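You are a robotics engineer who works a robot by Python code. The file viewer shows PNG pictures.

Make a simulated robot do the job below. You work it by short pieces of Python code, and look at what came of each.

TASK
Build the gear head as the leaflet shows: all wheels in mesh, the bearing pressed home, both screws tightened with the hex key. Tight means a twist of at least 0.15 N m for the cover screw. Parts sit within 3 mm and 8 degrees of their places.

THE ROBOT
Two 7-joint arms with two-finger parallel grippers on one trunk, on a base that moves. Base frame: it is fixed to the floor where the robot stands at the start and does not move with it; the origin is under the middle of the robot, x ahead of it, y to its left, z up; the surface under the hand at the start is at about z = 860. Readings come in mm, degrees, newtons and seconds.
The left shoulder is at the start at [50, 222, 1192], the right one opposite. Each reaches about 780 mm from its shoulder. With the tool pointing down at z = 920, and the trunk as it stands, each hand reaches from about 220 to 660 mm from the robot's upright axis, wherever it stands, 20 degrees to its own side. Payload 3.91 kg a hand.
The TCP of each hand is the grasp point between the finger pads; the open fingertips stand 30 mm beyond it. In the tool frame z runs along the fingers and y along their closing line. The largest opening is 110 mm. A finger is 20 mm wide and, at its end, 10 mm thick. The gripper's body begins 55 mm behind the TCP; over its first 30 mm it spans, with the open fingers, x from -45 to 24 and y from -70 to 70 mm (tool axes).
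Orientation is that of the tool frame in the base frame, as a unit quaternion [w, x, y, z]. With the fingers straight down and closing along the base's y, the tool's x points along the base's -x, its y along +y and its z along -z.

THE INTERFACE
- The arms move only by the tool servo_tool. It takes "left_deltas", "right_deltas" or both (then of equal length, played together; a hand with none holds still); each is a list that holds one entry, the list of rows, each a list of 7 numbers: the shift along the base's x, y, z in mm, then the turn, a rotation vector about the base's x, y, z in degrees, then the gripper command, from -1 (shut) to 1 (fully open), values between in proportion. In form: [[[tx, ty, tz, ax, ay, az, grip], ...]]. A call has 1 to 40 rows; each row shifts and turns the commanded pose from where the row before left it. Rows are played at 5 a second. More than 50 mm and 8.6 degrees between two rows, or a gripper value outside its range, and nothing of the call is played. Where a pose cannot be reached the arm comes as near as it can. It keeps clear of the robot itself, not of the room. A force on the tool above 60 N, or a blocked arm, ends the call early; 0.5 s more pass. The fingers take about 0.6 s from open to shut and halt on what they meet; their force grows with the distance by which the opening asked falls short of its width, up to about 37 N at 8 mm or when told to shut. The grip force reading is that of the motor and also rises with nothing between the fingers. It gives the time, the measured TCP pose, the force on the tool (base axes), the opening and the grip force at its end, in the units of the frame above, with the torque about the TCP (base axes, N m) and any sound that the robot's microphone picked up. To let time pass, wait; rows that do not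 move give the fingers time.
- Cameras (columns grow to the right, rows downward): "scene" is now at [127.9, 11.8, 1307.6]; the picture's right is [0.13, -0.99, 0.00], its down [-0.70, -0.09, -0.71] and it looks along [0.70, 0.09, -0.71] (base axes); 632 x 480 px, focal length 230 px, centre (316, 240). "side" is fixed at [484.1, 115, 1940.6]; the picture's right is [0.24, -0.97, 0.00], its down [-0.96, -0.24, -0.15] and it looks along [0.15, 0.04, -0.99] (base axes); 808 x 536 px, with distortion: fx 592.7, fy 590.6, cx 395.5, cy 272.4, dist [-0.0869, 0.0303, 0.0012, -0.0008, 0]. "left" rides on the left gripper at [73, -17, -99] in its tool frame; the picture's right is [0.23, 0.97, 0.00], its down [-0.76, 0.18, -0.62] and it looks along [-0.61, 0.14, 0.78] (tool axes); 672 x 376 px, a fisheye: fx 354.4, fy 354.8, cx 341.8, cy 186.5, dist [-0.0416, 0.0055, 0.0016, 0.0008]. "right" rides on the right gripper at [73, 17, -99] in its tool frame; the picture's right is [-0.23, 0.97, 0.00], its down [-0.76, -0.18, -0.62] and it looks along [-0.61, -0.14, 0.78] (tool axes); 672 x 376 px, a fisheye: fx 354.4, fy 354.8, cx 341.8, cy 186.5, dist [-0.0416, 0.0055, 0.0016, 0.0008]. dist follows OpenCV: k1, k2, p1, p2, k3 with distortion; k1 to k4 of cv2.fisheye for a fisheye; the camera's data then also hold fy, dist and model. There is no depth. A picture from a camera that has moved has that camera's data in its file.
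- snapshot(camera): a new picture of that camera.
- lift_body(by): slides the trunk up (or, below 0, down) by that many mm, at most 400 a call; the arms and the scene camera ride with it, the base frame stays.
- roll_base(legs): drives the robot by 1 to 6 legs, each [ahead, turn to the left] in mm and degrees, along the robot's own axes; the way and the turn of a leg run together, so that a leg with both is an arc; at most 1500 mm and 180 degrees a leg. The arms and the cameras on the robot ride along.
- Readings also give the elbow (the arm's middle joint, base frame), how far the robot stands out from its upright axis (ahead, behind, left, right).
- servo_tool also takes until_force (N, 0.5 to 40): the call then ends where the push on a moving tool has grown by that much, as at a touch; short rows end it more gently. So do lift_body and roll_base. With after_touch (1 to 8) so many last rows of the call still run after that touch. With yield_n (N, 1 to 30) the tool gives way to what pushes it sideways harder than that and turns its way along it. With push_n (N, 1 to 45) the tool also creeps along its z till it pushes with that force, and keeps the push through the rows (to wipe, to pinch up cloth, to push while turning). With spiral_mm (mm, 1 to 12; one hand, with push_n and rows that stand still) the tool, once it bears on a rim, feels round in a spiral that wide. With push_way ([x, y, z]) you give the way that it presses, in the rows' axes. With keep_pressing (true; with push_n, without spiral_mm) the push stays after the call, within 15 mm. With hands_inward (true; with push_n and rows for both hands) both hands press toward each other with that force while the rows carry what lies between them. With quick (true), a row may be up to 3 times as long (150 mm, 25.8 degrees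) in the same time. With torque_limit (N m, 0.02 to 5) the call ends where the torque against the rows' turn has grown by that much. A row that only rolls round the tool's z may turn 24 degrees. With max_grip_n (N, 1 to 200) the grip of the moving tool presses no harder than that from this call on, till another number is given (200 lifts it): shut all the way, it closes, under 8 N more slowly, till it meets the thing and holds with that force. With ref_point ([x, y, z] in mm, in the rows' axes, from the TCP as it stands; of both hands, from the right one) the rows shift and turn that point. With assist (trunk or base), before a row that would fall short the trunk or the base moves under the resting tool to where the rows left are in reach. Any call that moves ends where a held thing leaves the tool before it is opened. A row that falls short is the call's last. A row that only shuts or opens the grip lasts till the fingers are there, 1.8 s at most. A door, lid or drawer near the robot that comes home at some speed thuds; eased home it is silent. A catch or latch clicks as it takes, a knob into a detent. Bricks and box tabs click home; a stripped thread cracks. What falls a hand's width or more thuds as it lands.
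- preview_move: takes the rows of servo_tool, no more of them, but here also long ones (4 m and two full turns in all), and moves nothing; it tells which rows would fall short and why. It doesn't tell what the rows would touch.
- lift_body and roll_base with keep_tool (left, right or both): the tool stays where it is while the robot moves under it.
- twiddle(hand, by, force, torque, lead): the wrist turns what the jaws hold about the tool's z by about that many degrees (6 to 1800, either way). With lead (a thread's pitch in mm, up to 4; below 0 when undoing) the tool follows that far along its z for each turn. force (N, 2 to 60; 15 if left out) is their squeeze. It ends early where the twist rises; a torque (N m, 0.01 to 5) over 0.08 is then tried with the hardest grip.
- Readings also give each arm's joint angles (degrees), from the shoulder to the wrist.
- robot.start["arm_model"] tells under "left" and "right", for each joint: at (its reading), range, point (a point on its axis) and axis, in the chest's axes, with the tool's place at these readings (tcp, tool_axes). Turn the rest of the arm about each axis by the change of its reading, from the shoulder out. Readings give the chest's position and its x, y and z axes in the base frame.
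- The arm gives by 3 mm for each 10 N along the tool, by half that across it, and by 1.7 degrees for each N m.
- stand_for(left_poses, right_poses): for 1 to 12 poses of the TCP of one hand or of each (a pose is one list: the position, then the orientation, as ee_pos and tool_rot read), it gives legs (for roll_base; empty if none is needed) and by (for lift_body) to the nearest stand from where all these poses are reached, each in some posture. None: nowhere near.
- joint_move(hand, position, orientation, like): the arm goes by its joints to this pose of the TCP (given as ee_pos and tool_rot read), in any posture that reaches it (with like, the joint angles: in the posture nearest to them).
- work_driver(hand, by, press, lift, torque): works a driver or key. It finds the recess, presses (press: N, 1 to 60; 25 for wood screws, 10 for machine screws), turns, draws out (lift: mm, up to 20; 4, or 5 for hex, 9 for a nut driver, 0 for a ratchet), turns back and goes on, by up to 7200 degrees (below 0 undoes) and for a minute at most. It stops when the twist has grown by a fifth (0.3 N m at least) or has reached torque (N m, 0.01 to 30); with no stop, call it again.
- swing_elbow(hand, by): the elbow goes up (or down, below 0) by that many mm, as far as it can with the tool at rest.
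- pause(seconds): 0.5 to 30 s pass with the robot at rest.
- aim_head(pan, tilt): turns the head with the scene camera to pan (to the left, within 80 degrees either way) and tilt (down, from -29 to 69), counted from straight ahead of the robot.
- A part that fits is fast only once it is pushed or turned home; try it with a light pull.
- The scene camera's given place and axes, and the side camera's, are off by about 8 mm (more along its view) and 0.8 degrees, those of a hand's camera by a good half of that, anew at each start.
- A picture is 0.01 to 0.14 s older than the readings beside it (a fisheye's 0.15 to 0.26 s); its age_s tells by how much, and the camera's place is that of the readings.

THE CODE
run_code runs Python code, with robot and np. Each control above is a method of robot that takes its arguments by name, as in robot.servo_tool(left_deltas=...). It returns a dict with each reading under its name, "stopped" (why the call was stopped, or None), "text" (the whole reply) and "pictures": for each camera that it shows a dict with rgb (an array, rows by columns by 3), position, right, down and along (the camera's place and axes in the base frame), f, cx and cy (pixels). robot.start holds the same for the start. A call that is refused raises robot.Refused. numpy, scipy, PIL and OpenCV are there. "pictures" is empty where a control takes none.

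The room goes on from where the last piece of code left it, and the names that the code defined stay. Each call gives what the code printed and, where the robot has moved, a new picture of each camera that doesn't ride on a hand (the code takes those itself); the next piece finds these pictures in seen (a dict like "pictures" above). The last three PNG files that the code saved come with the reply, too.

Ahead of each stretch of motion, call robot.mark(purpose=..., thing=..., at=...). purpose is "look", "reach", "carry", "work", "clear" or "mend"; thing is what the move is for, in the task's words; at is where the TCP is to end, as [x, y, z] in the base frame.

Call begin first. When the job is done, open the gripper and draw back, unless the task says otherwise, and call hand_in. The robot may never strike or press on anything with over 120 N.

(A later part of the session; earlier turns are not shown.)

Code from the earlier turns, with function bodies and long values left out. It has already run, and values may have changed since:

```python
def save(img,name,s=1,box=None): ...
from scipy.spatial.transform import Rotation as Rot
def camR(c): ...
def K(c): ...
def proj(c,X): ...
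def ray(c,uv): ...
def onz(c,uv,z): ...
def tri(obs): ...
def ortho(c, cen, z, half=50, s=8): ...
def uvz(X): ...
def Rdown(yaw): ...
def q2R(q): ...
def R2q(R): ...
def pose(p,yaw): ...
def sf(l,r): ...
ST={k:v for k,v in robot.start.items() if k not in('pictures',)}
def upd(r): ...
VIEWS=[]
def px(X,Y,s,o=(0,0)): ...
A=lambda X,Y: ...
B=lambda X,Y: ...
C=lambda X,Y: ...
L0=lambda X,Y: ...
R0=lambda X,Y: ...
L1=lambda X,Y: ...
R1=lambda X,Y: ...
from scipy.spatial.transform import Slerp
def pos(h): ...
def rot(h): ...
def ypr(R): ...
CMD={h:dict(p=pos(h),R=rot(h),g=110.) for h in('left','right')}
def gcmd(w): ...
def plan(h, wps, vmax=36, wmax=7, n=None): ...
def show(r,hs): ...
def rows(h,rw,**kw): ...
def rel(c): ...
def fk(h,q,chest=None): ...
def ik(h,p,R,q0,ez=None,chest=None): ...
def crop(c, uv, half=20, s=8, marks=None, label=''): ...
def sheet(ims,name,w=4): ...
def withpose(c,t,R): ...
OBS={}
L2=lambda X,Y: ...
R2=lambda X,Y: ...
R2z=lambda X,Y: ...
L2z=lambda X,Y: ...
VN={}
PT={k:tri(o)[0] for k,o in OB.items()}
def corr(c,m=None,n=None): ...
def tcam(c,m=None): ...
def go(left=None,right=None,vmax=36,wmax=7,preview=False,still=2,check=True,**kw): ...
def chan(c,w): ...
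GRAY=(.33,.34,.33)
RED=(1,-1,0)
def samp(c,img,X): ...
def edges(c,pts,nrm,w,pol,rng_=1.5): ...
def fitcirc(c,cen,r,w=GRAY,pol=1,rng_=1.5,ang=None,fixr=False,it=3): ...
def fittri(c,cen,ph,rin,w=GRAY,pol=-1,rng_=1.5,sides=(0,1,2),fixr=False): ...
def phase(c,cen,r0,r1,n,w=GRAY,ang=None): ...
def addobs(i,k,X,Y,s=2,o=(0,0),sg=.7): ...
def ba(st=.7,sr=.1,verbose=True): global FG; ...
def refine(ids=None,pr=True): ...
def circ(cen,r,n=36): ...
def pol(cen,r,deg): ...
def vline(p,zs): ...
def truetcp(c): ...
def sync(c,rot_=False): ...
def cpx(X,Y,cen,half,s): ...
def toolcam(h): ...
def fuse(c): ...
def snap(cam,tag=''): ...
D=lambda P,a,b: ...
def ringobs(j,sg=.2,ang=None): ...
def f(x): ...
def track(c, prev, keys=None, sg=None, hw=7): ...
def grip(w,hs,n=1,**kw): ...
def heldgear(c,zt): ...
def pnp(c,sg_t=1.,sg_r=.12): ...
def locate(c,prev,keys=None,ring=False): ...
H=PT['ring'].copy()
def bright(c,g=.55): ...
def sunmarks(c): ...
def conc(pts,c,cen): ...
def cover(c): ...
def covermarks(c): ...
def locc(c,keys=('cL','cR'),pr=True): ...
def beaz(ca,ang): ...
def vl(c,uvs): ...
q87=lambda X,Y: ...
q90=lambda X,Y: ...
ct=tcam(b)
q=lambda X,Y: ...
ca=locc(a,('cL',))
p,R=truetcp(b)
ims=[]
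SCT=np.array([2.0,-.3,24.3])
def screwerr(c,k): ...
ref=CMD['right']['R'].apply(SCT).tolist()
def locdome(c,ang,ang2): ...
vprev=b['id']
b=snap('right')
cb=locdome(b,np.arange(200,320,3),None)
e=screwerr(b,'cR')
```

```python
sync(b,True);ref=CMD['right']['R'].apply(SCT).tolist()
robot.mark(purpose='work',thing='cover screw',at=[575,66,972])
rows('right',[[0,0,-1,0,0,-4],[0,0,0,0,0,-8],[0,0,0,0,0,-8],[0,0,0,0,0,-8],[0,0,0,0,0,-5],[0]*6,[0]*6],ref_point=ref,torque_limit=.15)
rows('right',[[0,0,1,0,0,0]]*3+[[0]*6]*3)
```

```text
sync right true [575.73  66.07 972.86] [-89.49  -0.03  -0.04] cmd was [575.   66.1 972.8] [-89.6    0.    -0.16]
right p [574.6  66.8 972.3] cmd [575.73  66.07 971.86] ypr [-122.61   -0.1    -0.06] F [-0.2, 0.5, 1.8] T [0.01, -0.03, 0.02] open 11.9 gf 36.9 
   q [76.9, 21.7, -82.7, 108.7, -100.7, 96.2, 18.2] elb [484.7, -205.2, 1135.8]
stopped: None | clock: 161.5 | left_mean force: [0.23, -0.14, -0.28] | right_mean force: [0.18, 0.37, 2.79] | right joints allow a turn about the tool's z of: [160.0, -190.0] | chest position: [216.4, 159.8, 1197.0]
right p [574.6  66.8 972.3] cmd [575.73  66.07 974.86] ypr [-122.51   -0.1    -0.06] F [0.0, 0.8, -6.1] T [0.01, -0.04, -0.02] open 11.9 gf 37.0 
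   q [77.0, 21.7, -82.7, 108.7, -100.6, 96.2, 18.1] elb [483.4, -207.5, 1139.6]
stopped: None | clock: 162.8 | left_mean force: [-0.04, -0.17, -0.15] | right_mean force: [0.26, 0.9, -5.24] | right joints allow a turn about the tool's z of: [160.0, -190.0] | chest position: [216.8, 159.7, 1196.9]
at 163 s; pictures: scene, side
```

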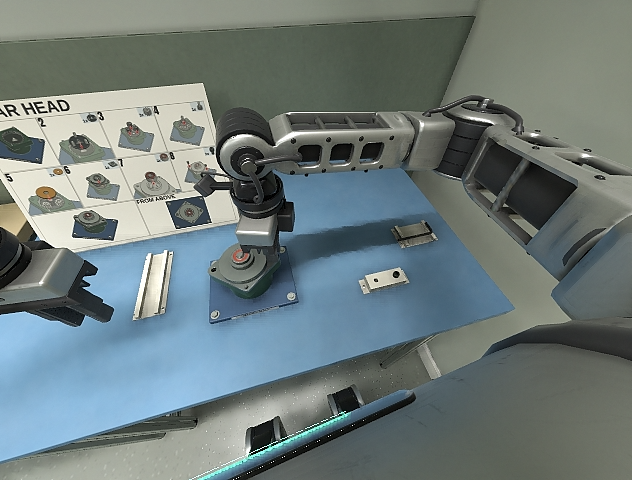

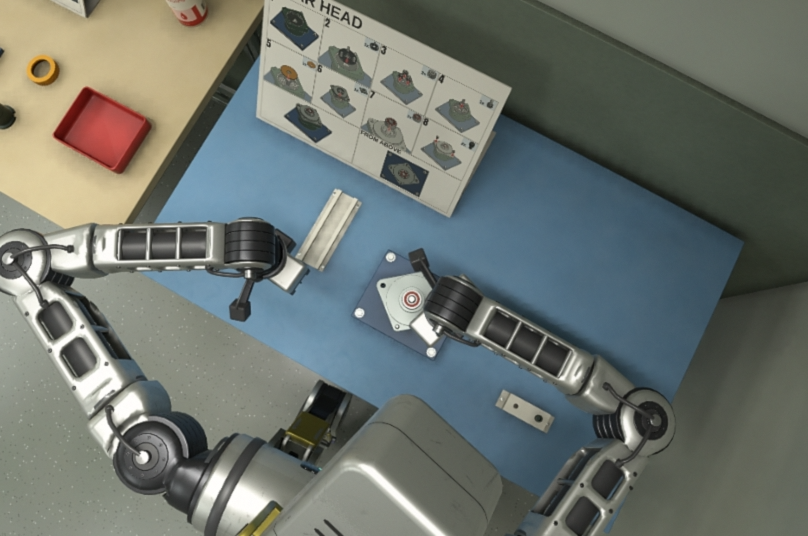

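```python
print(CMD); print(pos('right'),pos('left')); print(ST.keys())
print({k:np.round(v,1) for k,v in PT.items()})
```

```text
{'left': {'p': array([ 579.58,  338.72, 1001.27]), 'R': Rotation.from_matrix(array([[-0.94,  0.34, -0.  ],
                            [ 0.34,  0.94,  0.  ],
                            [ 0.01,  0.  , -1.  ]])), 'g': 28}, 'right': {'p': array([575.73,  66.07, 974.86]), 'R': Rotation.from_matrix(array([[ 0.54,  0.84, -0.  ],
                            [ 0.84, -0.54, -0.  ],
                            [-0.  , -0.  , -1.  ]])), 'g': 0.0}}
[574.6  66.8 972.3] [ 579.5  338.7 1000.3]
dict_keys(['stopped', 'text', 'clock', 'left_ee_pos', 'left_tool_rot', 'left_wrist_force', 'left_wrist_torque', 'left_opening', 'left_gripper_force', 'left_joint angles', 'left_elbow', 'right_ee_pos', 'right_tool_rot', 'right_wrist_force', 'right_wrist_torque', 'right_opening', 'right_gripper_force', 'right_joint angles', 'right_elbow', 'trunk travel left (down, up)', 'robot x, y, heading', 'stands out', 'chest position', 'chest axes', 'head pan, tilt', 'arm_model', "right joints allow a turn about the tool's z of", 'left_mean force', 'right_mean force', "left joints allow a turn about the tool's z of", 'stopped in row 8 (left hand)', 'stopped in row 9 (left hand)', 'stopped in row 18 (right hand)', 'stopped in row 16 (right hand)', 'heard', 'stopped in row 10 (right hand)'])
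{'bFL': array([551.2, 206.5, 874.3]), 'bFR': array([515. ,  63.9, 874.3]), 'bBL': array([663.4, 176.6, 874.3]), 'bBR': array([627.3,  35.4, 874.3]), 'hL': array([602.8, 174.1, 929.3]), 'hR': array([575.3,  67.5, 929.3]), 'dB': array([637.5, 108.1, 938.1]), 'dF': array([540.5, 133.4, 938.2]), 'tri': array([589.1, 120.7, 918.6]), 'pinN': array([625.3, 315.9, 891.9]), 'pinL': array([664.1, 330.6, 891.8]), 'pinR': array([657.6, 289.6, 891.9]), 'was': array([729.5, 293. , 872.3]), 'bea': array([556.3, 313.1, 874.3]), 'p1': array([718.1, 481.6, 876. ]), 'p2': array([585.7, -52.7, 875.8]), 'p3': array([832.8, -91. , 875.8]), 'sun': array([783.2, -33. , 901.4]), 'covN': array([ 632.8, -247.9,  864. ]), 'covL': array([ 675.9, -188. ,  862.4]), 'covF': array([ 739.9, -223.4,  865.1]), 's1': array([ 459.9, -102.2,  883.7]), 's2': array([ 449. , -144.8,  883.4]), 'c0': array([661.1, 221.8, 885.9]), 'c1': array([623. , 238.6, 884.3]), 'c2': array([627.7, 198.5, 894.4]), 'ring': array([589. , 120.8, 929.3]), 'k0': array([611.5, 127.1, 935.4]), 'k1': array([571.3, 137.5, 935.9]), 'k2': array([582.6,  97.2, 936.1]), 'm0': array([618.2, 294.2, 862. ]), 'm1': array([747.2, 262.6, 862. ]), 'm2': array([ 551.3, -233.2,  862. ]), 'm3': array([623.6, 336.7, 866. ]), 'm4': array([759.9, 301.1, 869. ]), 'm5': array([770. ,  92.3, 862. ]), 'cL': array([602.8, 174.1, 934.5]), 'cR': array([575.3,  67.5, 934.5]), 'keytip': array([ 518. , -214.7,  874.1]), 'keyend': array([ 526.5, -312.6,  871.9]), 'keydot': array([ 506.5, -260.4,  876.8]), 'dome': array([589. , 120.8, 946.5]), 'red': array([588.9, 120.6, 961.5])}
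at 163 s; pictures: none, as the robot has not moved
```

```python
np.set_printoptions(precision=1,suppress=True,linewidth=170)
def chain(h,q,poses,n=8):
    p0,R0,_=fk(h,q);R0=Rot.from_matrix(R0);worst=0;minv=1e9;minz=1e9
    for p,R in poses:
        R=R if isinstance(R,Rot) else Rdown(R);sl=Slerp([0,1],Rot.concatenate([R0,R]));p=np.array(p,float)
        for t in np.linspace(0,1,n+1)[1:]:
            q,e,el=ik(h,p0+(p-p0)*t,sl(t),q);worst=max(worst,e);minv=min(minv,uvz(el)[1]);minz=min(minz,el[2])
        p0,R0=p,R
    return q,worst,el,minv,minz
qR=np.array(ST['right_joint angles']);qL=np.array(ST['left_joint angles'])
KG=np.array([509.4,-247.6,897.])
qk,e,el,mv,mz=chain('right',qR,[(KG,-104.5)]);print('key',qk,e,el,mv)
def Rxz(x,z):
    x=np.array(x,float);z=np.array(z,float);z/=np.linalg.norm(z);x-=x@z*z;x/=np.linalg.norm(x);return Rot.from_matrix(np.c_[x,np.cross(z,x),z])
for P in ([560,60,990],[620,40,990],[650,0,980],[560,-20,980]):
  for az in (-30,0,20,40,60,80):
    z=[np.cos(np.radians(az)),np.sin(np.radians(az)),0];R=Rxz([0,0,-1],z)
    q,e,el,mv,mz=chain('right',qk,[(KG+[0,0,60],-104.5),(P,R)],6)
    print(P,az,q,round(e,1),el,round(mv),round(mz),'rot',round(np.degrees((R*Rdown(-104.5).inv()).magnitude())))
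```

```text
key [  67.6   76.9  -86.7  114.1 -102.5   75.2  -47. ] 6.06837435596515e-05 [ 256.5 -363.  1164.8] -285.98975654279
[560, 60, 990] -30 [ 107.1  -23.  -138.2  120.3 -125.3  115.   -10.6] 30.5 [ 506.9   12.9 1261.4] -290 1150 rot 111
[560, 60, 990] 0 [ 108.8  -22.7 -147.   132.4 -152.3  115.   -11.5] 24.5 [ 506.3    9.4 1268. ] -290 1105 rot 129
[560, 60, 990] 20 [ 110.7  -19.6 -147.   137.6 -164.   113.2  -17.5] 54.6 [ 507.2   -5.7 1278.7] -290 1049 rot 142
[560, 60, 990] 40 [  -4.4   39.6  -37.4  131.  -160.4    9.7 -172. ] 31.0 [ 193.1 -244.8  959.2] -290 915 rot 155
[560, 60, 990] 60 [  33.3   57.2  -71.3  122.3 -164.   -11.8 -147.4] 16.7 [ 285.9 -322.1 1052.4] -294 943 rot 169
[560, 60, 990] 80 [ 52.1  54.5 -85.3 109.9  -4.9  34.9  60. ] 0.0 [ 334.4 -321.4 1082.1] -290 1082 rot 177
[620, 40, 990] -30 [ 103.7  -23.  -145.7  110.  -131.4  115.   -14.3] 0.3 [ 510.9   10.3 1244.8] -290 1153 rot 111
[620, 40, 990] 0 [ 104.6  -10.3 -147.   124.4 -164.   111.2  -23.6] 24.8 [ 519.6  -54.8 1253.8] -290 1134 rot 129
[620, 40, 990] 20 [ 113.7  -12.4 -147.   130.  -164.   100.6  -22.2] 70.1 [ 506.8  -41.8 1297.2] -290 1153 rot 142
[620, 40, 990] 40 [  10.3   41.5  -42.1  121.1 -150.7    6.9 -172. ] 12.9 [ 249.3 -261.8  971.3] -290 907 rot 155
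[620, 40, 990] 60 [  47.    54.   -79.2  110.4 -164.   -18.4 -139.6] 0.0 [ 326.7 -318.6 1069.6] -292 1010 rot 169
[620, 40, 990] 80 [ 56.   48.7 -83.5  95.7  -6.3  43.4  65.4] 0.0 [ 363.7 -306.1 1080.4] -290 1080 rot 177
[650, 0, 980] -30 [  98.9  -10.9 -146.3  108.5 -146.2  115.   -21.5] 0.0 [ 523.6  -52.4 1225.3] -290 1144 rot 111
[650, 0, 980] 0 [ 104.9   -3.6 -147.   120.9 -164.   104.6  -26.8] 44.0 [ 518.5  -89.7 1256.5] -290 1136 rot 129
[650, 0, 980] 20 [ 112.7   -3.9 -147.   125.9 -164.    93.3  -28.3] 90.6 [ 508.   -86.  1295.5] -290 1155 rot 142
[650, 0, 980] 40 [  20.    48.4  -49.1  113.1 -159.5   -2.4 -154.6] 7.2 [ 272.1 -291.7 1004.9] -290 919 rot 155
[650, 0, 980] 60 [  53.4   54.5  -84.6  100.6 -164.   -28.1 -135.8] 0.0 [ 337.1 -321.8 1085.5] -292 1038 rot 169
[650, 0, 980] 80 [ 56.3  47.  -81.7  84.1  -7.1  53.6  66.6] 0.0 [ 370.8 -301.  1078.8] -290 1079 rot 177
[560, -20, 980] -30 [ 107.1  -21.  -147.   125.9 -123.5  115.    -0.3] 23.4 [ 510.2    0.3 1261.4] -290 1148 rot 111
[560, -20, 980] 0 [ 104.2   -1.1 -147.   137.8 -164.   115.   -24. ] 53.5 [ 517.9 -102.6 1253.2] -290 1137 rot 129
[560, -20, 980] 20 [ 108.1   -5.9 -147.   142.  -164.   113.8  -23.5] 93.6 [ 515.5  -77.  1272.4] -290 1161 rot 142
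[560, -20, 980] 40 [  -6.9   56.5  -31.7  127.2 -164.    -6.1 -156.1] 16.7 [ 180.6 -305.7 1023. ] -293 940 rot 155
[560, -20, 980] 60 [  37.5   68.6  -75.8  116.4 -164.   -28.3 -143.1] 1.2 [ 259.3 -348.  1099.5] -301 1060 rot 169
[560, -20, 980] 80 [ 54.   62.8 -87.6 103.1  -1.5  49.8  57.1] 0.0 [ 305.2 -341.3 1107. ] -290 1107 rot 177
at 163 s; pictures: none, as the robot has not moved
```

```python
robot.mark(purpose='clear',thing='first screw',at=[575.7,66.1,1000])
rows('right',[[0,0,-2,0,0,0,0],[0,0,0,0,0,0,18],[0,0,5,0,0,0,18],[0,0,10,0,0,0,18]])
print([ (v['id'],v['cam'],v['tag']) for v in VIEWS[-12:]])
robot.mark(purpose='reach',thing='second screw',at=[446.3,-145.2,910.5])
go(right=[([570,50,1008],-120,20),([470,-110,985],-106,22),([446.3,-145.2,934],-104.5,22)])
c=snap('right','pre s2');print(c['id']);save(c['rgb'],'a.png',2)
```

```text
right p [573.3  66.6 988. ] cmd [575.7  66.1 987.9] ypr [-122.5   -0.1   -0.1] F [-0.4, 1.3, -1.1] T [-0.01, 0.02, 0.01] open 17.9 gf 0.0 
   q [78.4, 21.5, -81.3, 109.0, -98.8, 97.6, 18.6] elb [488.5, -204.9, 1144.0]
stopped: None | clock: 164.1 | right joints allow a turn about the tool's z of: [150.0, -190.0] | chest position: [216.5, 159.8, 1197.0]
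[(88, 'left', 'turned'), (89, 'right', 'turned'), (90, 'right', 's1 pre'), (91, 'right', 's1 gripped'), (92, 'right', 's1 lifted'), (93, 'scene', ''), (94, 'left', ''), (95, 'right', 's1 over'), (96, 'scene', ''), (97, 'left', ''), (98, 'right', ''), (99, 'right', '')]
right p [ 444.7 -145.9  936.8] cmd [ 446.3 -145.2  934. ] ypr [-104.9    0.     0. ] F [-0.8, -1.2, -0.6] T [0.01, -0.02, 0.0] open 21.2 gf 0.0 
   q [64.1, 76.5, -81.2, 139.0, -106.3, 83.8, -22.3] elb [258.3, -361.6, 1160.9]
stopped: None | clock: 166.6 | left_mean force: [0.12, 0.05, -0.1] | right_mean force: [-0.02, 0.61, -0.1] | right joints allow a turn about the tool's z of: [190.0, -150.0] | chest position: [216.4, 159.8, 1197.0]
100
at 167 s; pictures: scene, side, a.png
```

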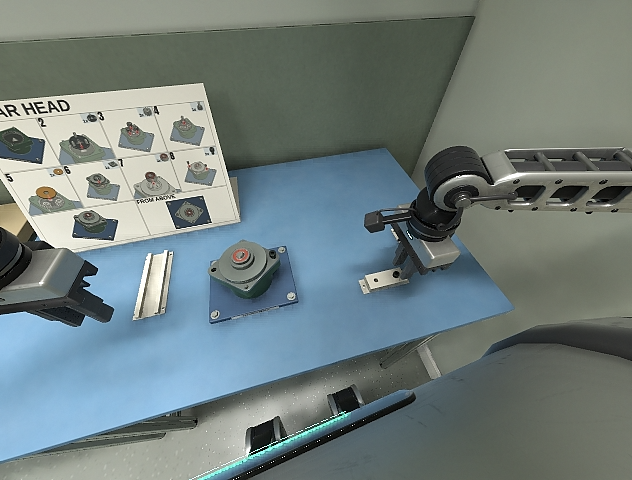

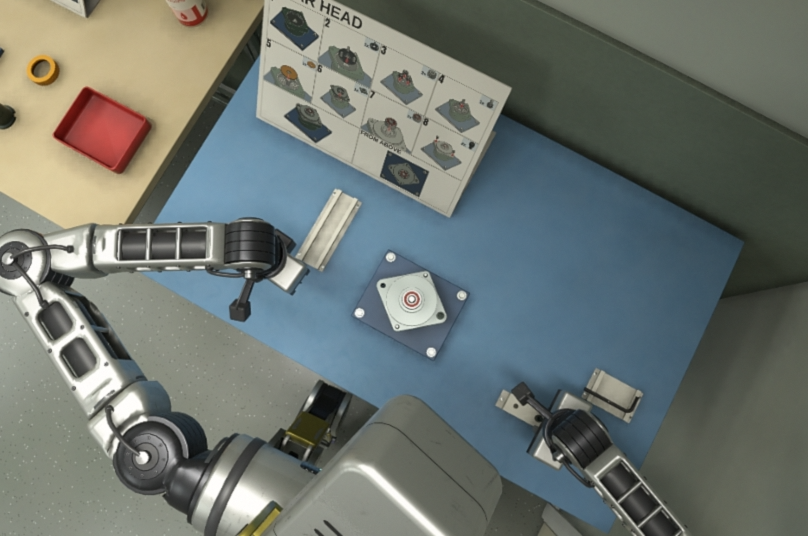

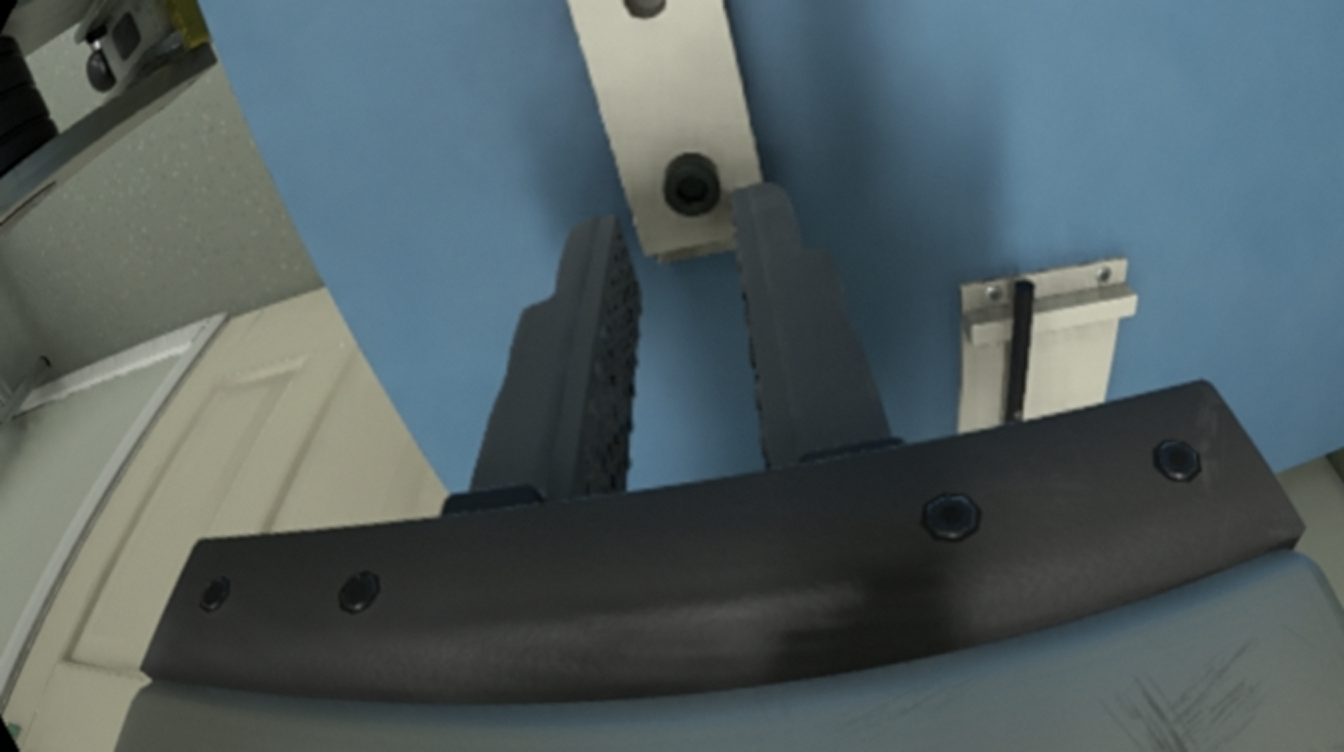

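```python
c=VIEWS[100];c0=VIEWS[90]
print(c0['p'],c0['cmd']['p'],VIEWS[91]['cmd']['p'],truetcp(c0)[0],truetcp(c)[0])
sheet([crop(bright(c),(346,92),30,8),crop(bright(c0),(346,92),30,8),crop(bright(VIEWS[92]),(342,120),30,8)],'a.png',3)
```

```text
[ 458.4 -101.4  935.4] [ 459.9 -102.2  933.7] [ 457.3 -101.7  909. ] [459.  -99.9 935.6] [ 444.1 -145.   936. ]
at 167 s; pictures: a.png
```

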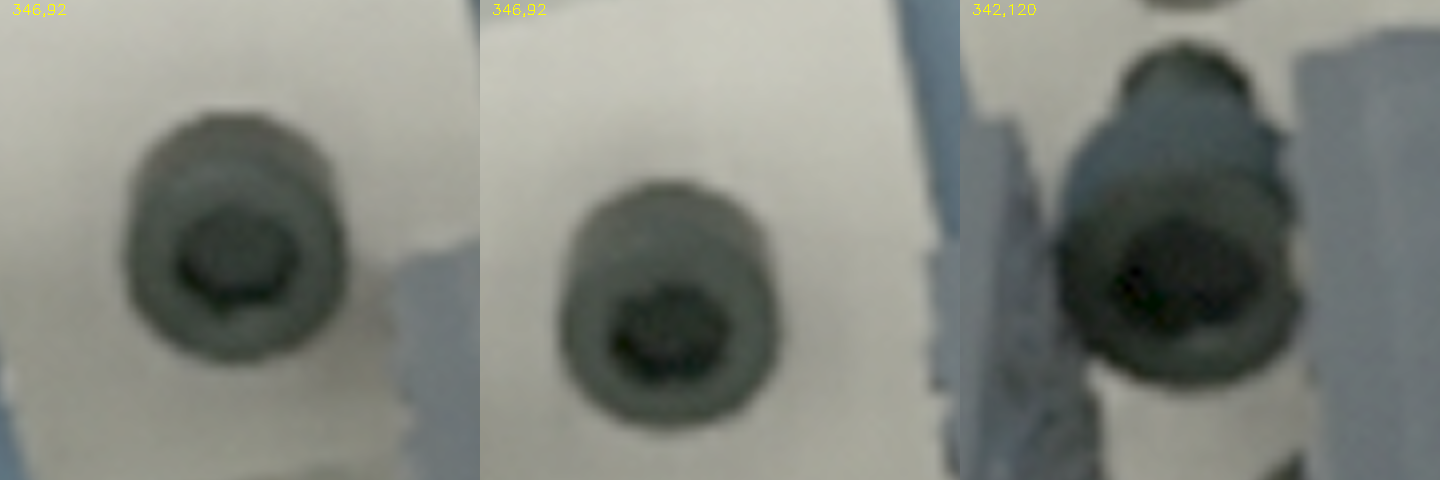

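```python
for v,XY in((c,(237,261)),(c0,(190,333))):
    uv=cpx(*XY,(346,92),30,8);X=onz(corr(v),uv,885.)[0];p,R=truetcp(v);print(X,R.inv().apply(X-p),ypr(R))
    a=onz(corr(v),cpx(XY[0]-112,XY[1],(346,92),30,8),885.)[0];b=onz(corr(v),cpx(XY[0]+112,XY[1],(346,92),30,8),885.)[0];print('dia',np.linalg.norm(a-b))
print(truetcp(VIEWS[91])[0],VIEWS[91]['p'],truetcp(VIEWS[92])[0])
```

```text
[ 446.9 -143.6  885. ] [ 2.   2.4 51. ] [-104.9    0.1   -0. ]
dia 12.506961668360228
[ 457.5 -101.3  885. ] [-1.6 -1.2 50.6] [-104.4   -0.1    0.1]
dia 12.639272283190559
[ 458.7 -102.6  909.7] [ 458.8 -103.5  909.3] [ 458.8 -101.2  946.7]
at 167 s; pictures: none, as the robot has not moved
```

```python
sync(c,True)
go(right=[([446.9,-143.3,922],-104.5,22),([446.9,-143.3,910.8],-104.5,22)],vmax=10,until_force=6)
c=snap('right','s2 around');print(c['id'],truetcp(c)[0]);sheet([crop(bright(c),(342,120),60,6),crop(bright(VIEWS[91]),(342,120),60,6)],'a.png',2)
```

```text
sync right true [ 444.1 -145.   936. ] [-104.9    0.1   -0. ] cmd was [ 446.3 -145.2  934. ] [-104.5    0.     0. ]
right p [ 446.1 -142.4  910.9] cmd [ 446.9 -143.3  910.8] ypr [-104.4   -0.1   -0.1] F [-0.6, -0.2, -0.1] T [-0.01, 0.0, 0.0] open 21.2 gf 0.1 
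   q [60.7, 74.6, -83.5, 137.0, -111.3, 81.0, -22.1] elb [260.8, -359.2, 1151.0]
stopped: None | clock: 168.4 | left_mean force: [-0.18, 0.4, 0.04] | right_mean force: [0.07, 0.28, -0.45] | right joints allow a turn about the tool's z of: [190.0, -150.0] | chest position: [216.5, 159.8, 1197.0]
101 [ 445.3 -141.7  910.3]
at 168 s; pictures: scene, side, a.png
```

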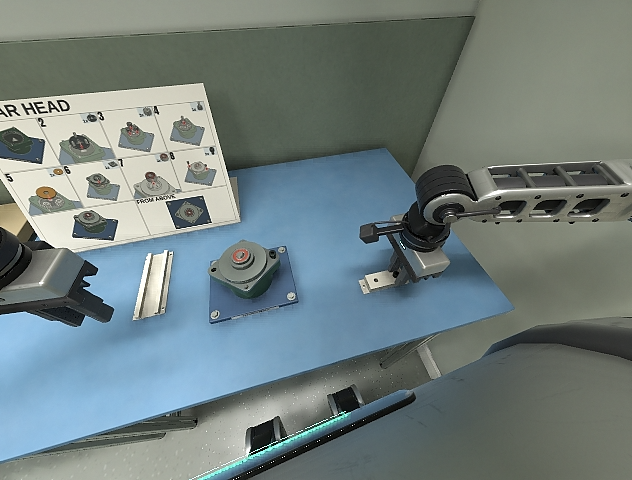

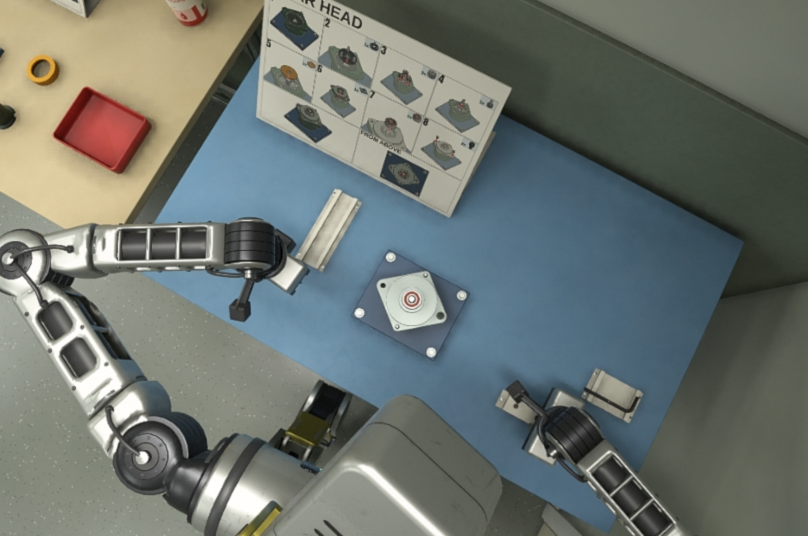

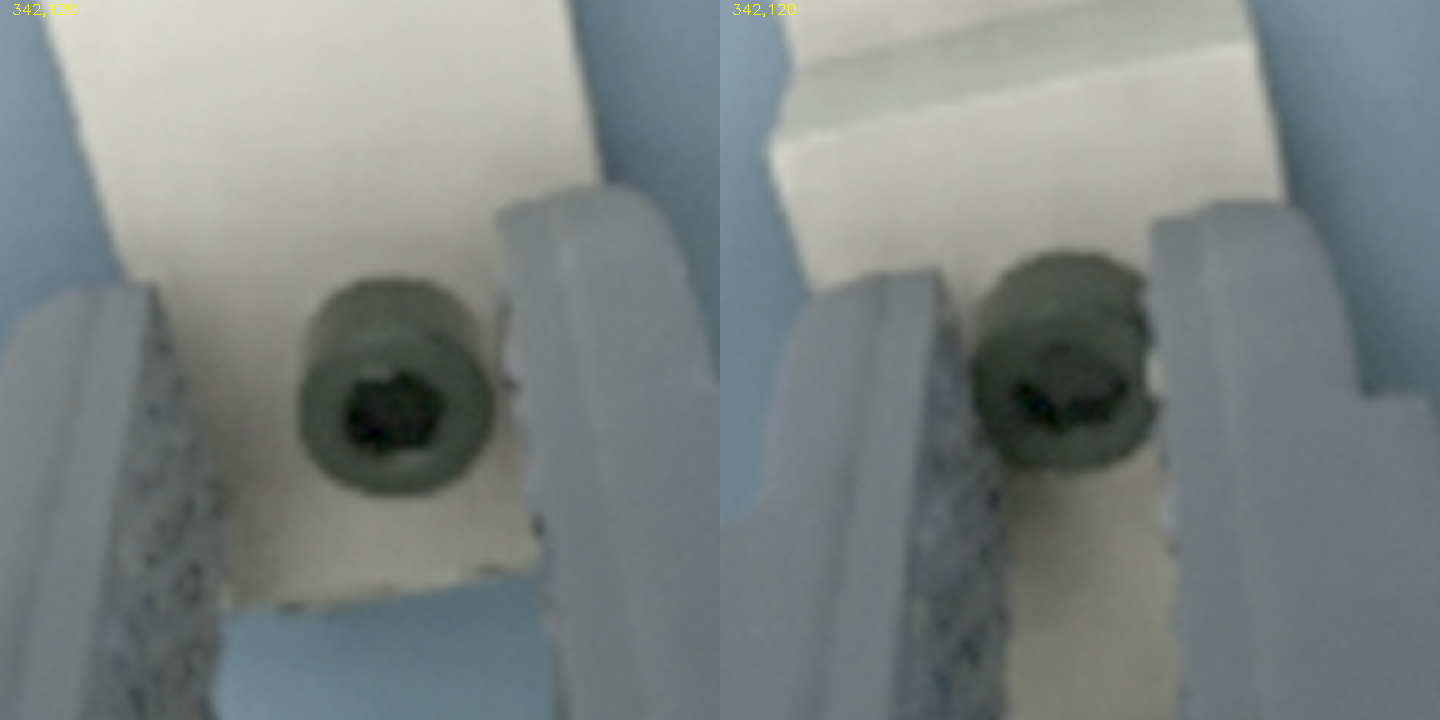

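```python
ct=tcam(c);X=onz(ct,cpx(396,410,(342,120),60,6),25.4)[0];print(X)
d=CMD['right']['R'].apply([0,X[1],0.4])
rows('right',[[*d,0,0,0,22],[0,0,0,0,0,0,22],[0,0,0,0,0,0,0]])
c=snap('right','s2 gripped')
assert 9<ST['right_opening']<14
robot.mark(purpose='carry',thing='second screw',at=[602.8,174.1,972.5])
rows('right',[[0,0,3,0,0,0],[0,0,7,0,0,0],[0,0,11,0,0,0],[0,0,14,0,0,0]])
c2=snap('right','s2 lifted');print(c2['id']);sheet([crop(bright(c),(342,120),40,8),crop(bright(c2),(342,120),40,8)],'a.png',2)
```

```text
[-1.   2.2 25.4]
right p [ 450.4 -143.7  909.7] cmd [ 449.1 -143.9  910.4] ypr [-104.4   -0.1   -0.1] F [-0.7, 0.6, -0.2] T [-0.04, -0.01, 0.02] open 12.2 gf 36.6 
   q [60.9, 74.2, -83.3, 136.4, -111.0, 81.1, -22.3] elb [263.6, -359.5, 1149.6]
stopped: None | clock: 169.4 | left_mean force: [0.12, -0.15, 0.02] | right_mean force: [-0.12, 0.16, 0.2] | right joints allow a turn about the tool's z of: [190.0, -150.0] | chest position: [216.5, 159.8, 1197.0]
right p [ 448.7 -144.7  944.6] cmd [ 449.1 -143.9  945.4] ypr [-104.4   -0.1   -0.1] F [0.7, -0.7, 0.3] T [0.01, 0.02, -0.01] open 12.2 gf 36.7 
   q [64.8, 75.6, -79.4, 138.8, -104.5, 85.5, -22.5] elb [261.7, -361.4, 1161.8]
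stopped: None | clock: 170.6 | right joints allow a turn about the tool's z of: [190.0, -150.0] | chest position: [216.4, 159.8, 1197.0]
103
at 171 s; pictures: scene, side, a.png
```

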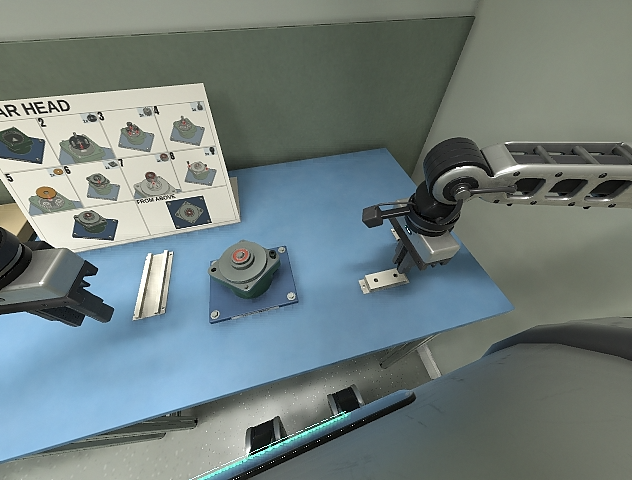

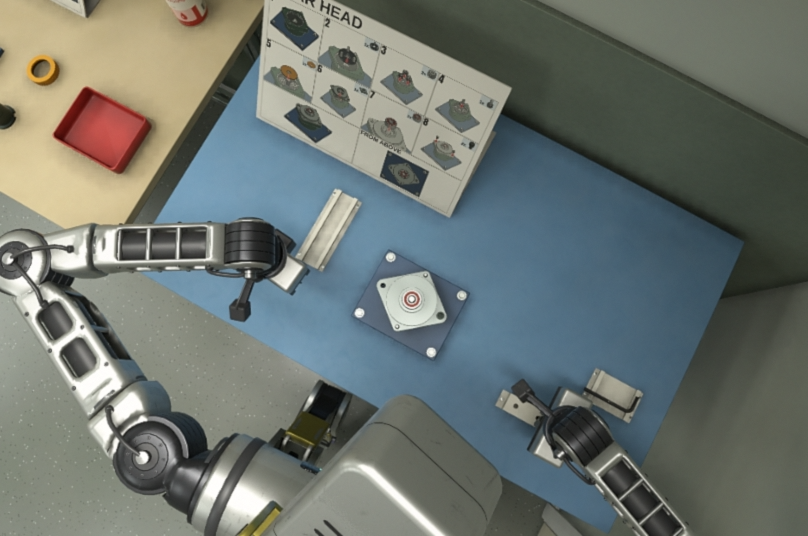

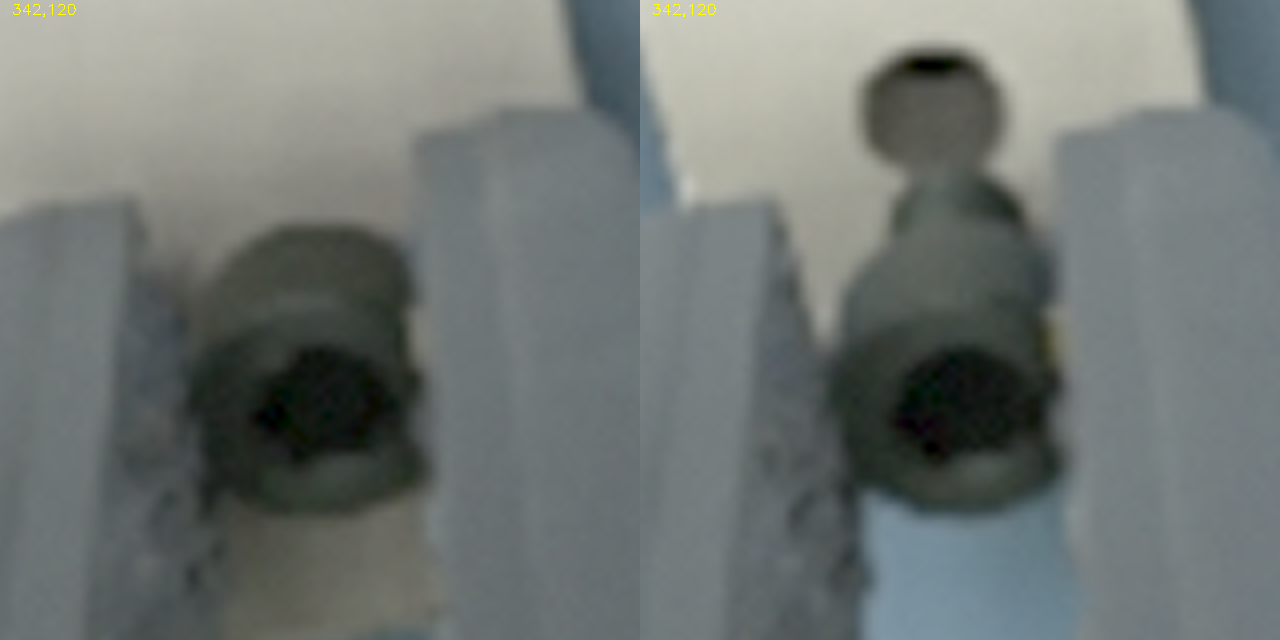

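```python
SCT=onz(tcam(c2),cpx(320,403,(342,120),40,8),24.8)[0];print(SCT)
R=Rdown(-89.5);p=PT['cL']-R.apply(SCT);p[2]=988
robot.mark(purpose='carry',thing='second screw',at=[float(p[0]),float(p[1]),972.5])
go(left=[([590,385,1025],-5,24),([594,400,1035],0,22)],right=[([480,-70,1005],-102,0),([570,90,1026],-94,0),([p[0]-2,p[1]-5,1016],-90,0),(p,-89.5,0)])
c=snap('right','s2 over');print(c['id']);save(c['rgb'],'a.png',2)
locc(c,('cL',));screwerr(c,'cL')
```

```text
[-1.1 -0.2 24.8]
left p [ 594.9  398.7 1036.8] cmd [ 594.  400. 1035.] ypr [-0.2 -0.2 -0.1] F [-0.3, -0.6, -0.1] T [-0.01, 0.0, -0.02] open 21.5 gf 0.1 
   q [92.1, 78.3, -86.2, 128.3, -86.2, 94.1, -120.0] elb [432.0, 641.8, 1201.8]
right p [602.5 175.7 985.4] cmd [602.9 175.1 988. ] ypr [-89.5   0.   -0.3] F [-1.0, -0.1, -0.1] T [0.01, -0.03, 0.02] open 12.2 gf 37.3 
   q [80.3, 0.2, -84.0, 88.4, -99.6, 95.7, -13.4] elb [521.3, -99.3, 1152.7]
stopped: None | clock: 174.0 | left_mean force: [-0.04, -0.07, -0.09] | right_mean force: [0.14, -0.08, -0.59] | left joints allow a turn about the tool's z of: [50.0, -290.0] | right joints allow a turn about the tool's z of: [190.0, -160.0] | chest position: [217.7, 159.7, 1199.1]
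104
cL (array([602.7, 174.1, 934.5]), 5.0, 0.157, 42) 
true tcp [602.9 175.8 985.8] [-89.5  -0.   -0.3] [ 1.4 -0.1 -0.1 -0.  -0.   0. ]
screw [602.5 174.7 946. ] err [ 0.3 -0.6]
at 174 s; pictures: scene, side, a.png
```

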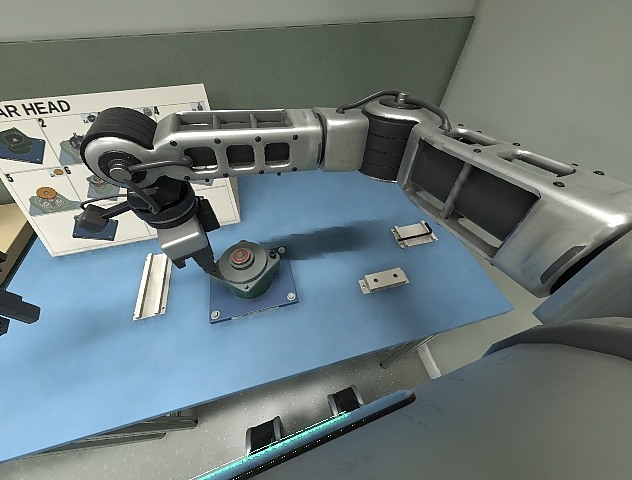

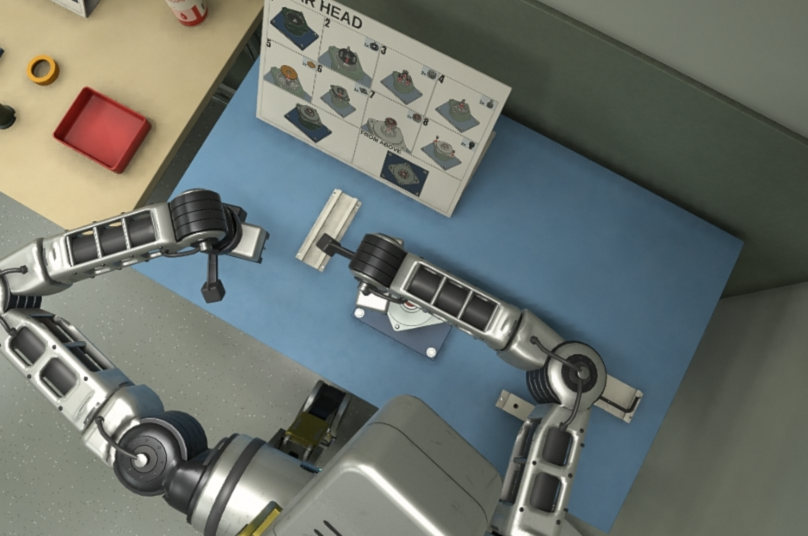

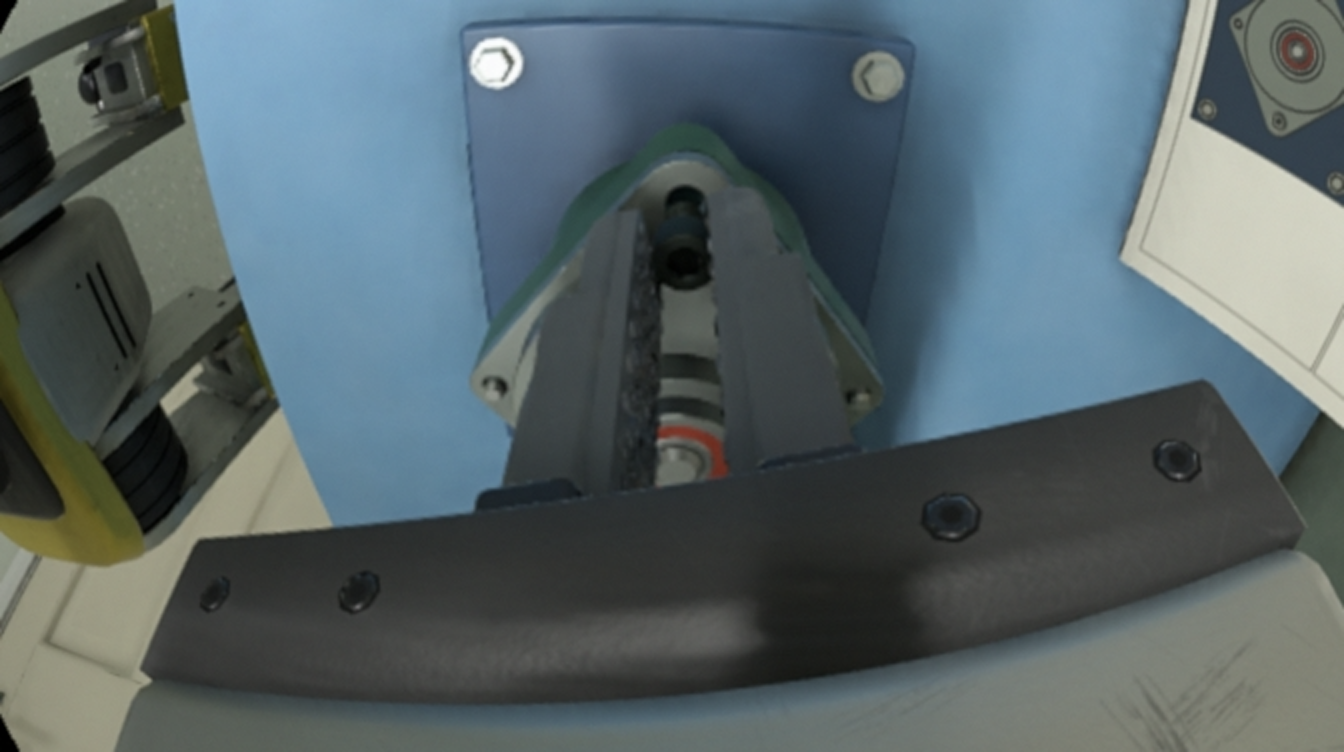

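```python
addobs(104,'bFL',495,64);addobs(104,'bBL',879,77);locc(c,('cL',));e=screwerr(c,'cL');sync(c,True)
assert np.linalg.norm(e)<2.5
z0=CMD['right']['p'][2];n=7;dz=(971.5-z0+2)/n
r=rows('right',[[e[0],e[1],-2,0,0,0]]+[[0,0,dz,0,0,0]]*n+[[0]*6]*2,until_force=5)
c=snap('right','s2 in');print(c['id'],truetcp(c)[0]);sheet([crop(bright(VIEWS[104]),(342,115),40,8),crop(bright(c),(342,115),40,8)],'a.png',2)
```

```text
cL (array([602.7, 174. , 934.5]), 4.99, 0.154, 42) 
true tcp [602.8 175.6 985.6] [-89.5  -0.1  -0.3] [ 1.5 -0.2 -0.4 -0.1  0.  -0. ]
screw [602.5 174.5 945.8] err [ 0.3 -0.4]
sync right true [602.8 175.6 985.6] [-89.5  -0.1  -0.3] cmd was [602.9 175.1 988. ] [-89.5   0.    0. ]
right p [602.  175.2 974.4] cmd [603.1 175.2 971.5] ypr [-89.4   0.1  -0.4] F [-1.8, 1.1, -0.6] T [-0.01, 0.0, 0.02] open 12.2 gf 37.4 
   q [79.3, 0.2, -85.0, 87.8, -100.5, 94.5, -13.9] elb [515.6, -100.9, 1143.1]
stopped: None | clock: 176.2 | left_mean force: [-0.09, -0.24, 0.05] | right_mean force: [-2.1, 0.95, -0.24] | right joints allow a turn about the tool's z of: [190.0, -150.0] | chest position: [217.4, 159.8, 1199.1]
105 [601.8 176.5 974. ]
at 176 s; pictures: scene, side, a.png
```

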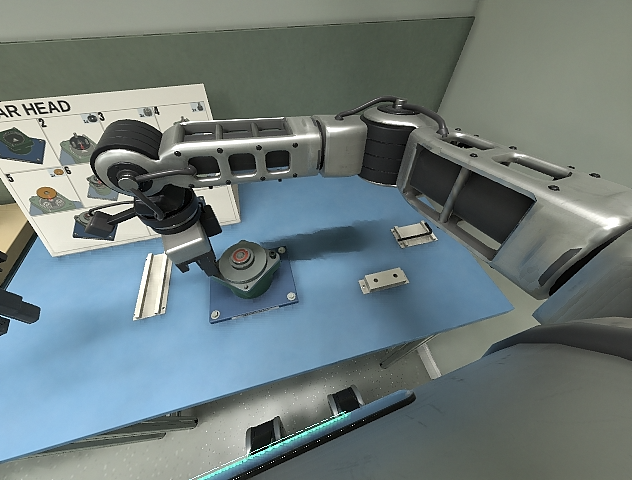

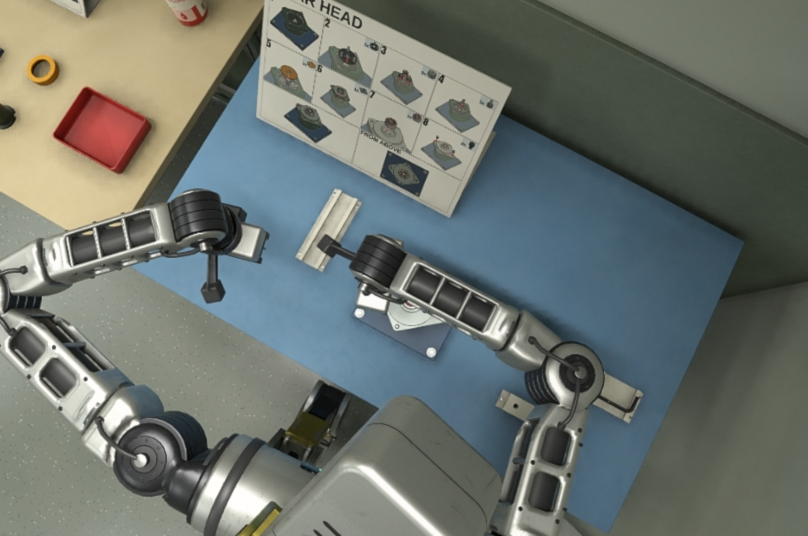

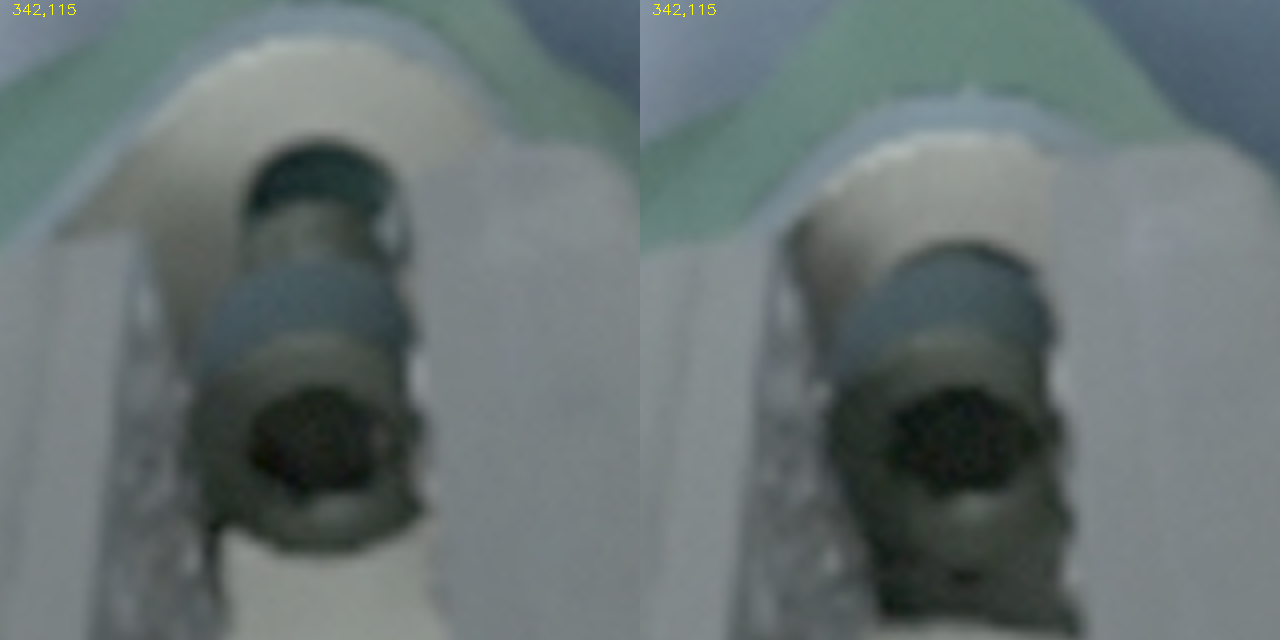

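```python
robot.mark(purpose='work',thing='second screw',at=[602.8,175.0,972.5])
CMD['right']['p']=pos('right')
rp=CMD['right']['R'].apply(SCT)
r=rows('right',[[-.3,.15,-1.2,0,0,0]]+[[0,0,-.25,0,0,-5.5]]*6+[[0]*6]*2,ref_point=[float(x) for x in rp],torque_limit=.15)
c=snap('right','s2 turned');print(c['id'],truetcp(c)[0]);sheet([crop(bright(VIEWS[105]),(342,115),40,8),crop(bright(c),(342,115),40,8)],'a.png',2)
```

```text
right p [602.4 175.  974.3] cmd [601.7 175.3 971.7] ypr [-122.1    0.1   -0.2] F [-1.9, 0.6, 7.1] T [-0.04, 0.03, 0.01] open 12.2 gf 37.5 
   q [77.9, 0.1, -83.6, 87.9, -102.1, 95.6, 18.5] elb [516.7, -99.7, 1136.8]
stopped: None | clock: 178.1 | left_mean force: [-0.38, 0.4, -0.05] | right_mean force: [-2.7, 0.29, 7.32] | right joints allow a turn about the tool's z of: [160.0, -190.0] | chest position: [215.7, 159.1, 1198.8]
106 [602.4 176.9 974.2]
at 178 s; pictures: scene, side, a.png
```

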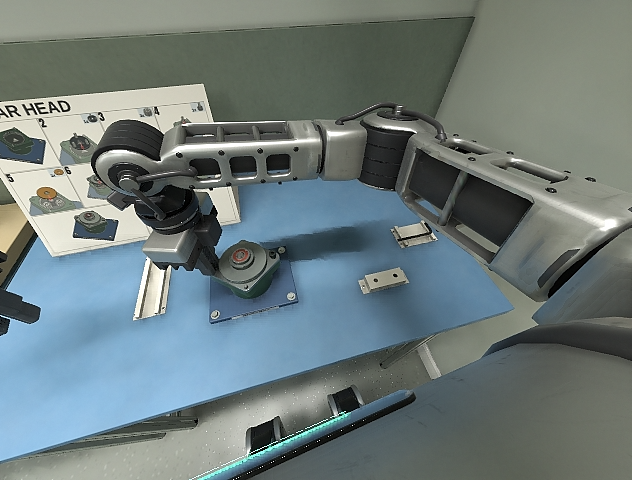

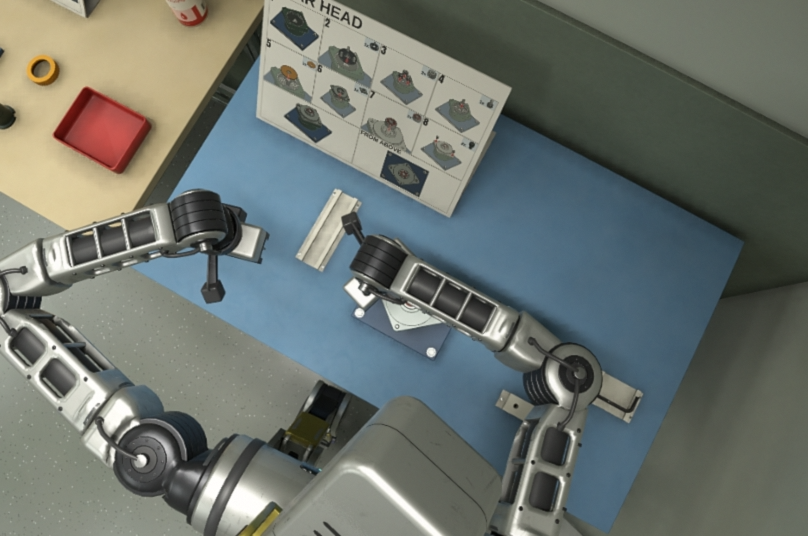

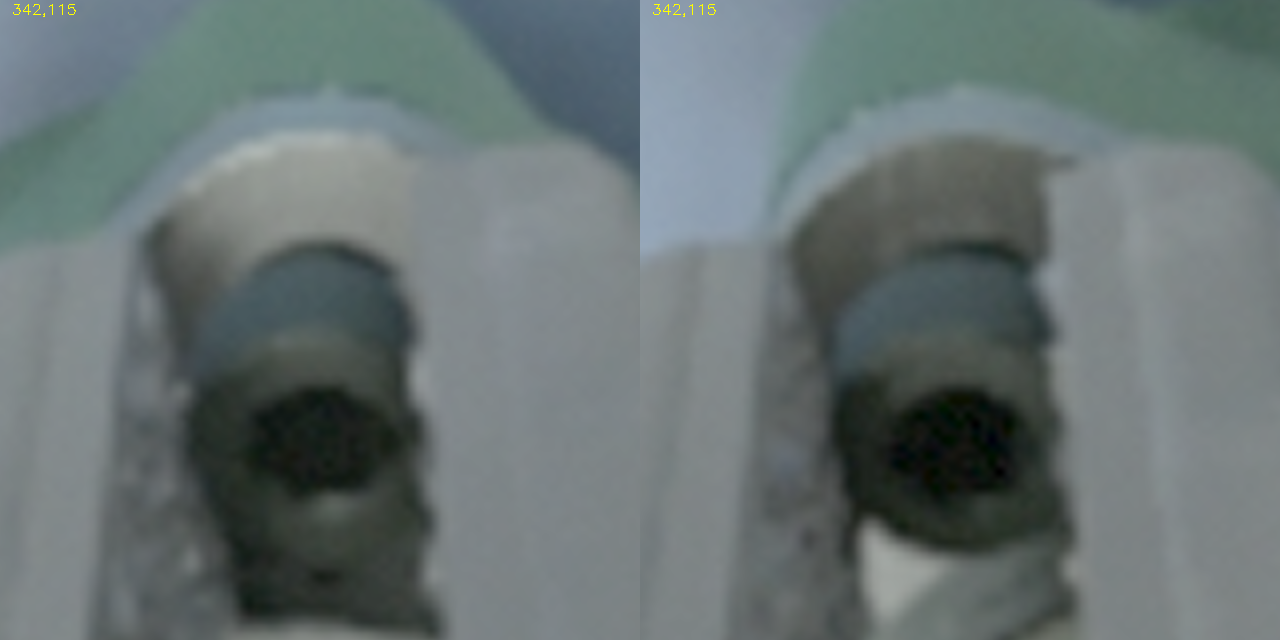

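```python
r=rows('right',[[0,0,1.5,0,0,0]]*3+[[0]*6]*2)
c=snap('right','s2 pulled');print(c['id'],truetcp(c)[0]);sheet([crop(bright(VIEWS[106]),(342,115),40,8),crop(bright(c),(342,115),40,8)],'a.png',2)
```

```text
right p [602.4 175.  974.3] cmd [601.7 175.3 976.2] ypr [-122.2   -0.1   -0.3] F [-2.3, -0.2, -1.4] T [-0.03, -0.02, 0.01] open 12.2 gf 37.1 
   q [78.0, 0.1, -83.6, 87.8, -102.0, 95.8, 18.5] elb [516.7, -99.7, 1136.8]
stopped: None | clock: 179.2 | left_mean force: [0.23, -0.19, 0.17] | right_mean force: [-3.64, -0.18, -1.35] | right joints allow a turn about the tool's z of: [160.0, -190.0] | chest position: [216.1, 159.1, 1198.7]
107 [602.3 176.  974.4]
at 179 s; pictures: scene, side, a.png
```

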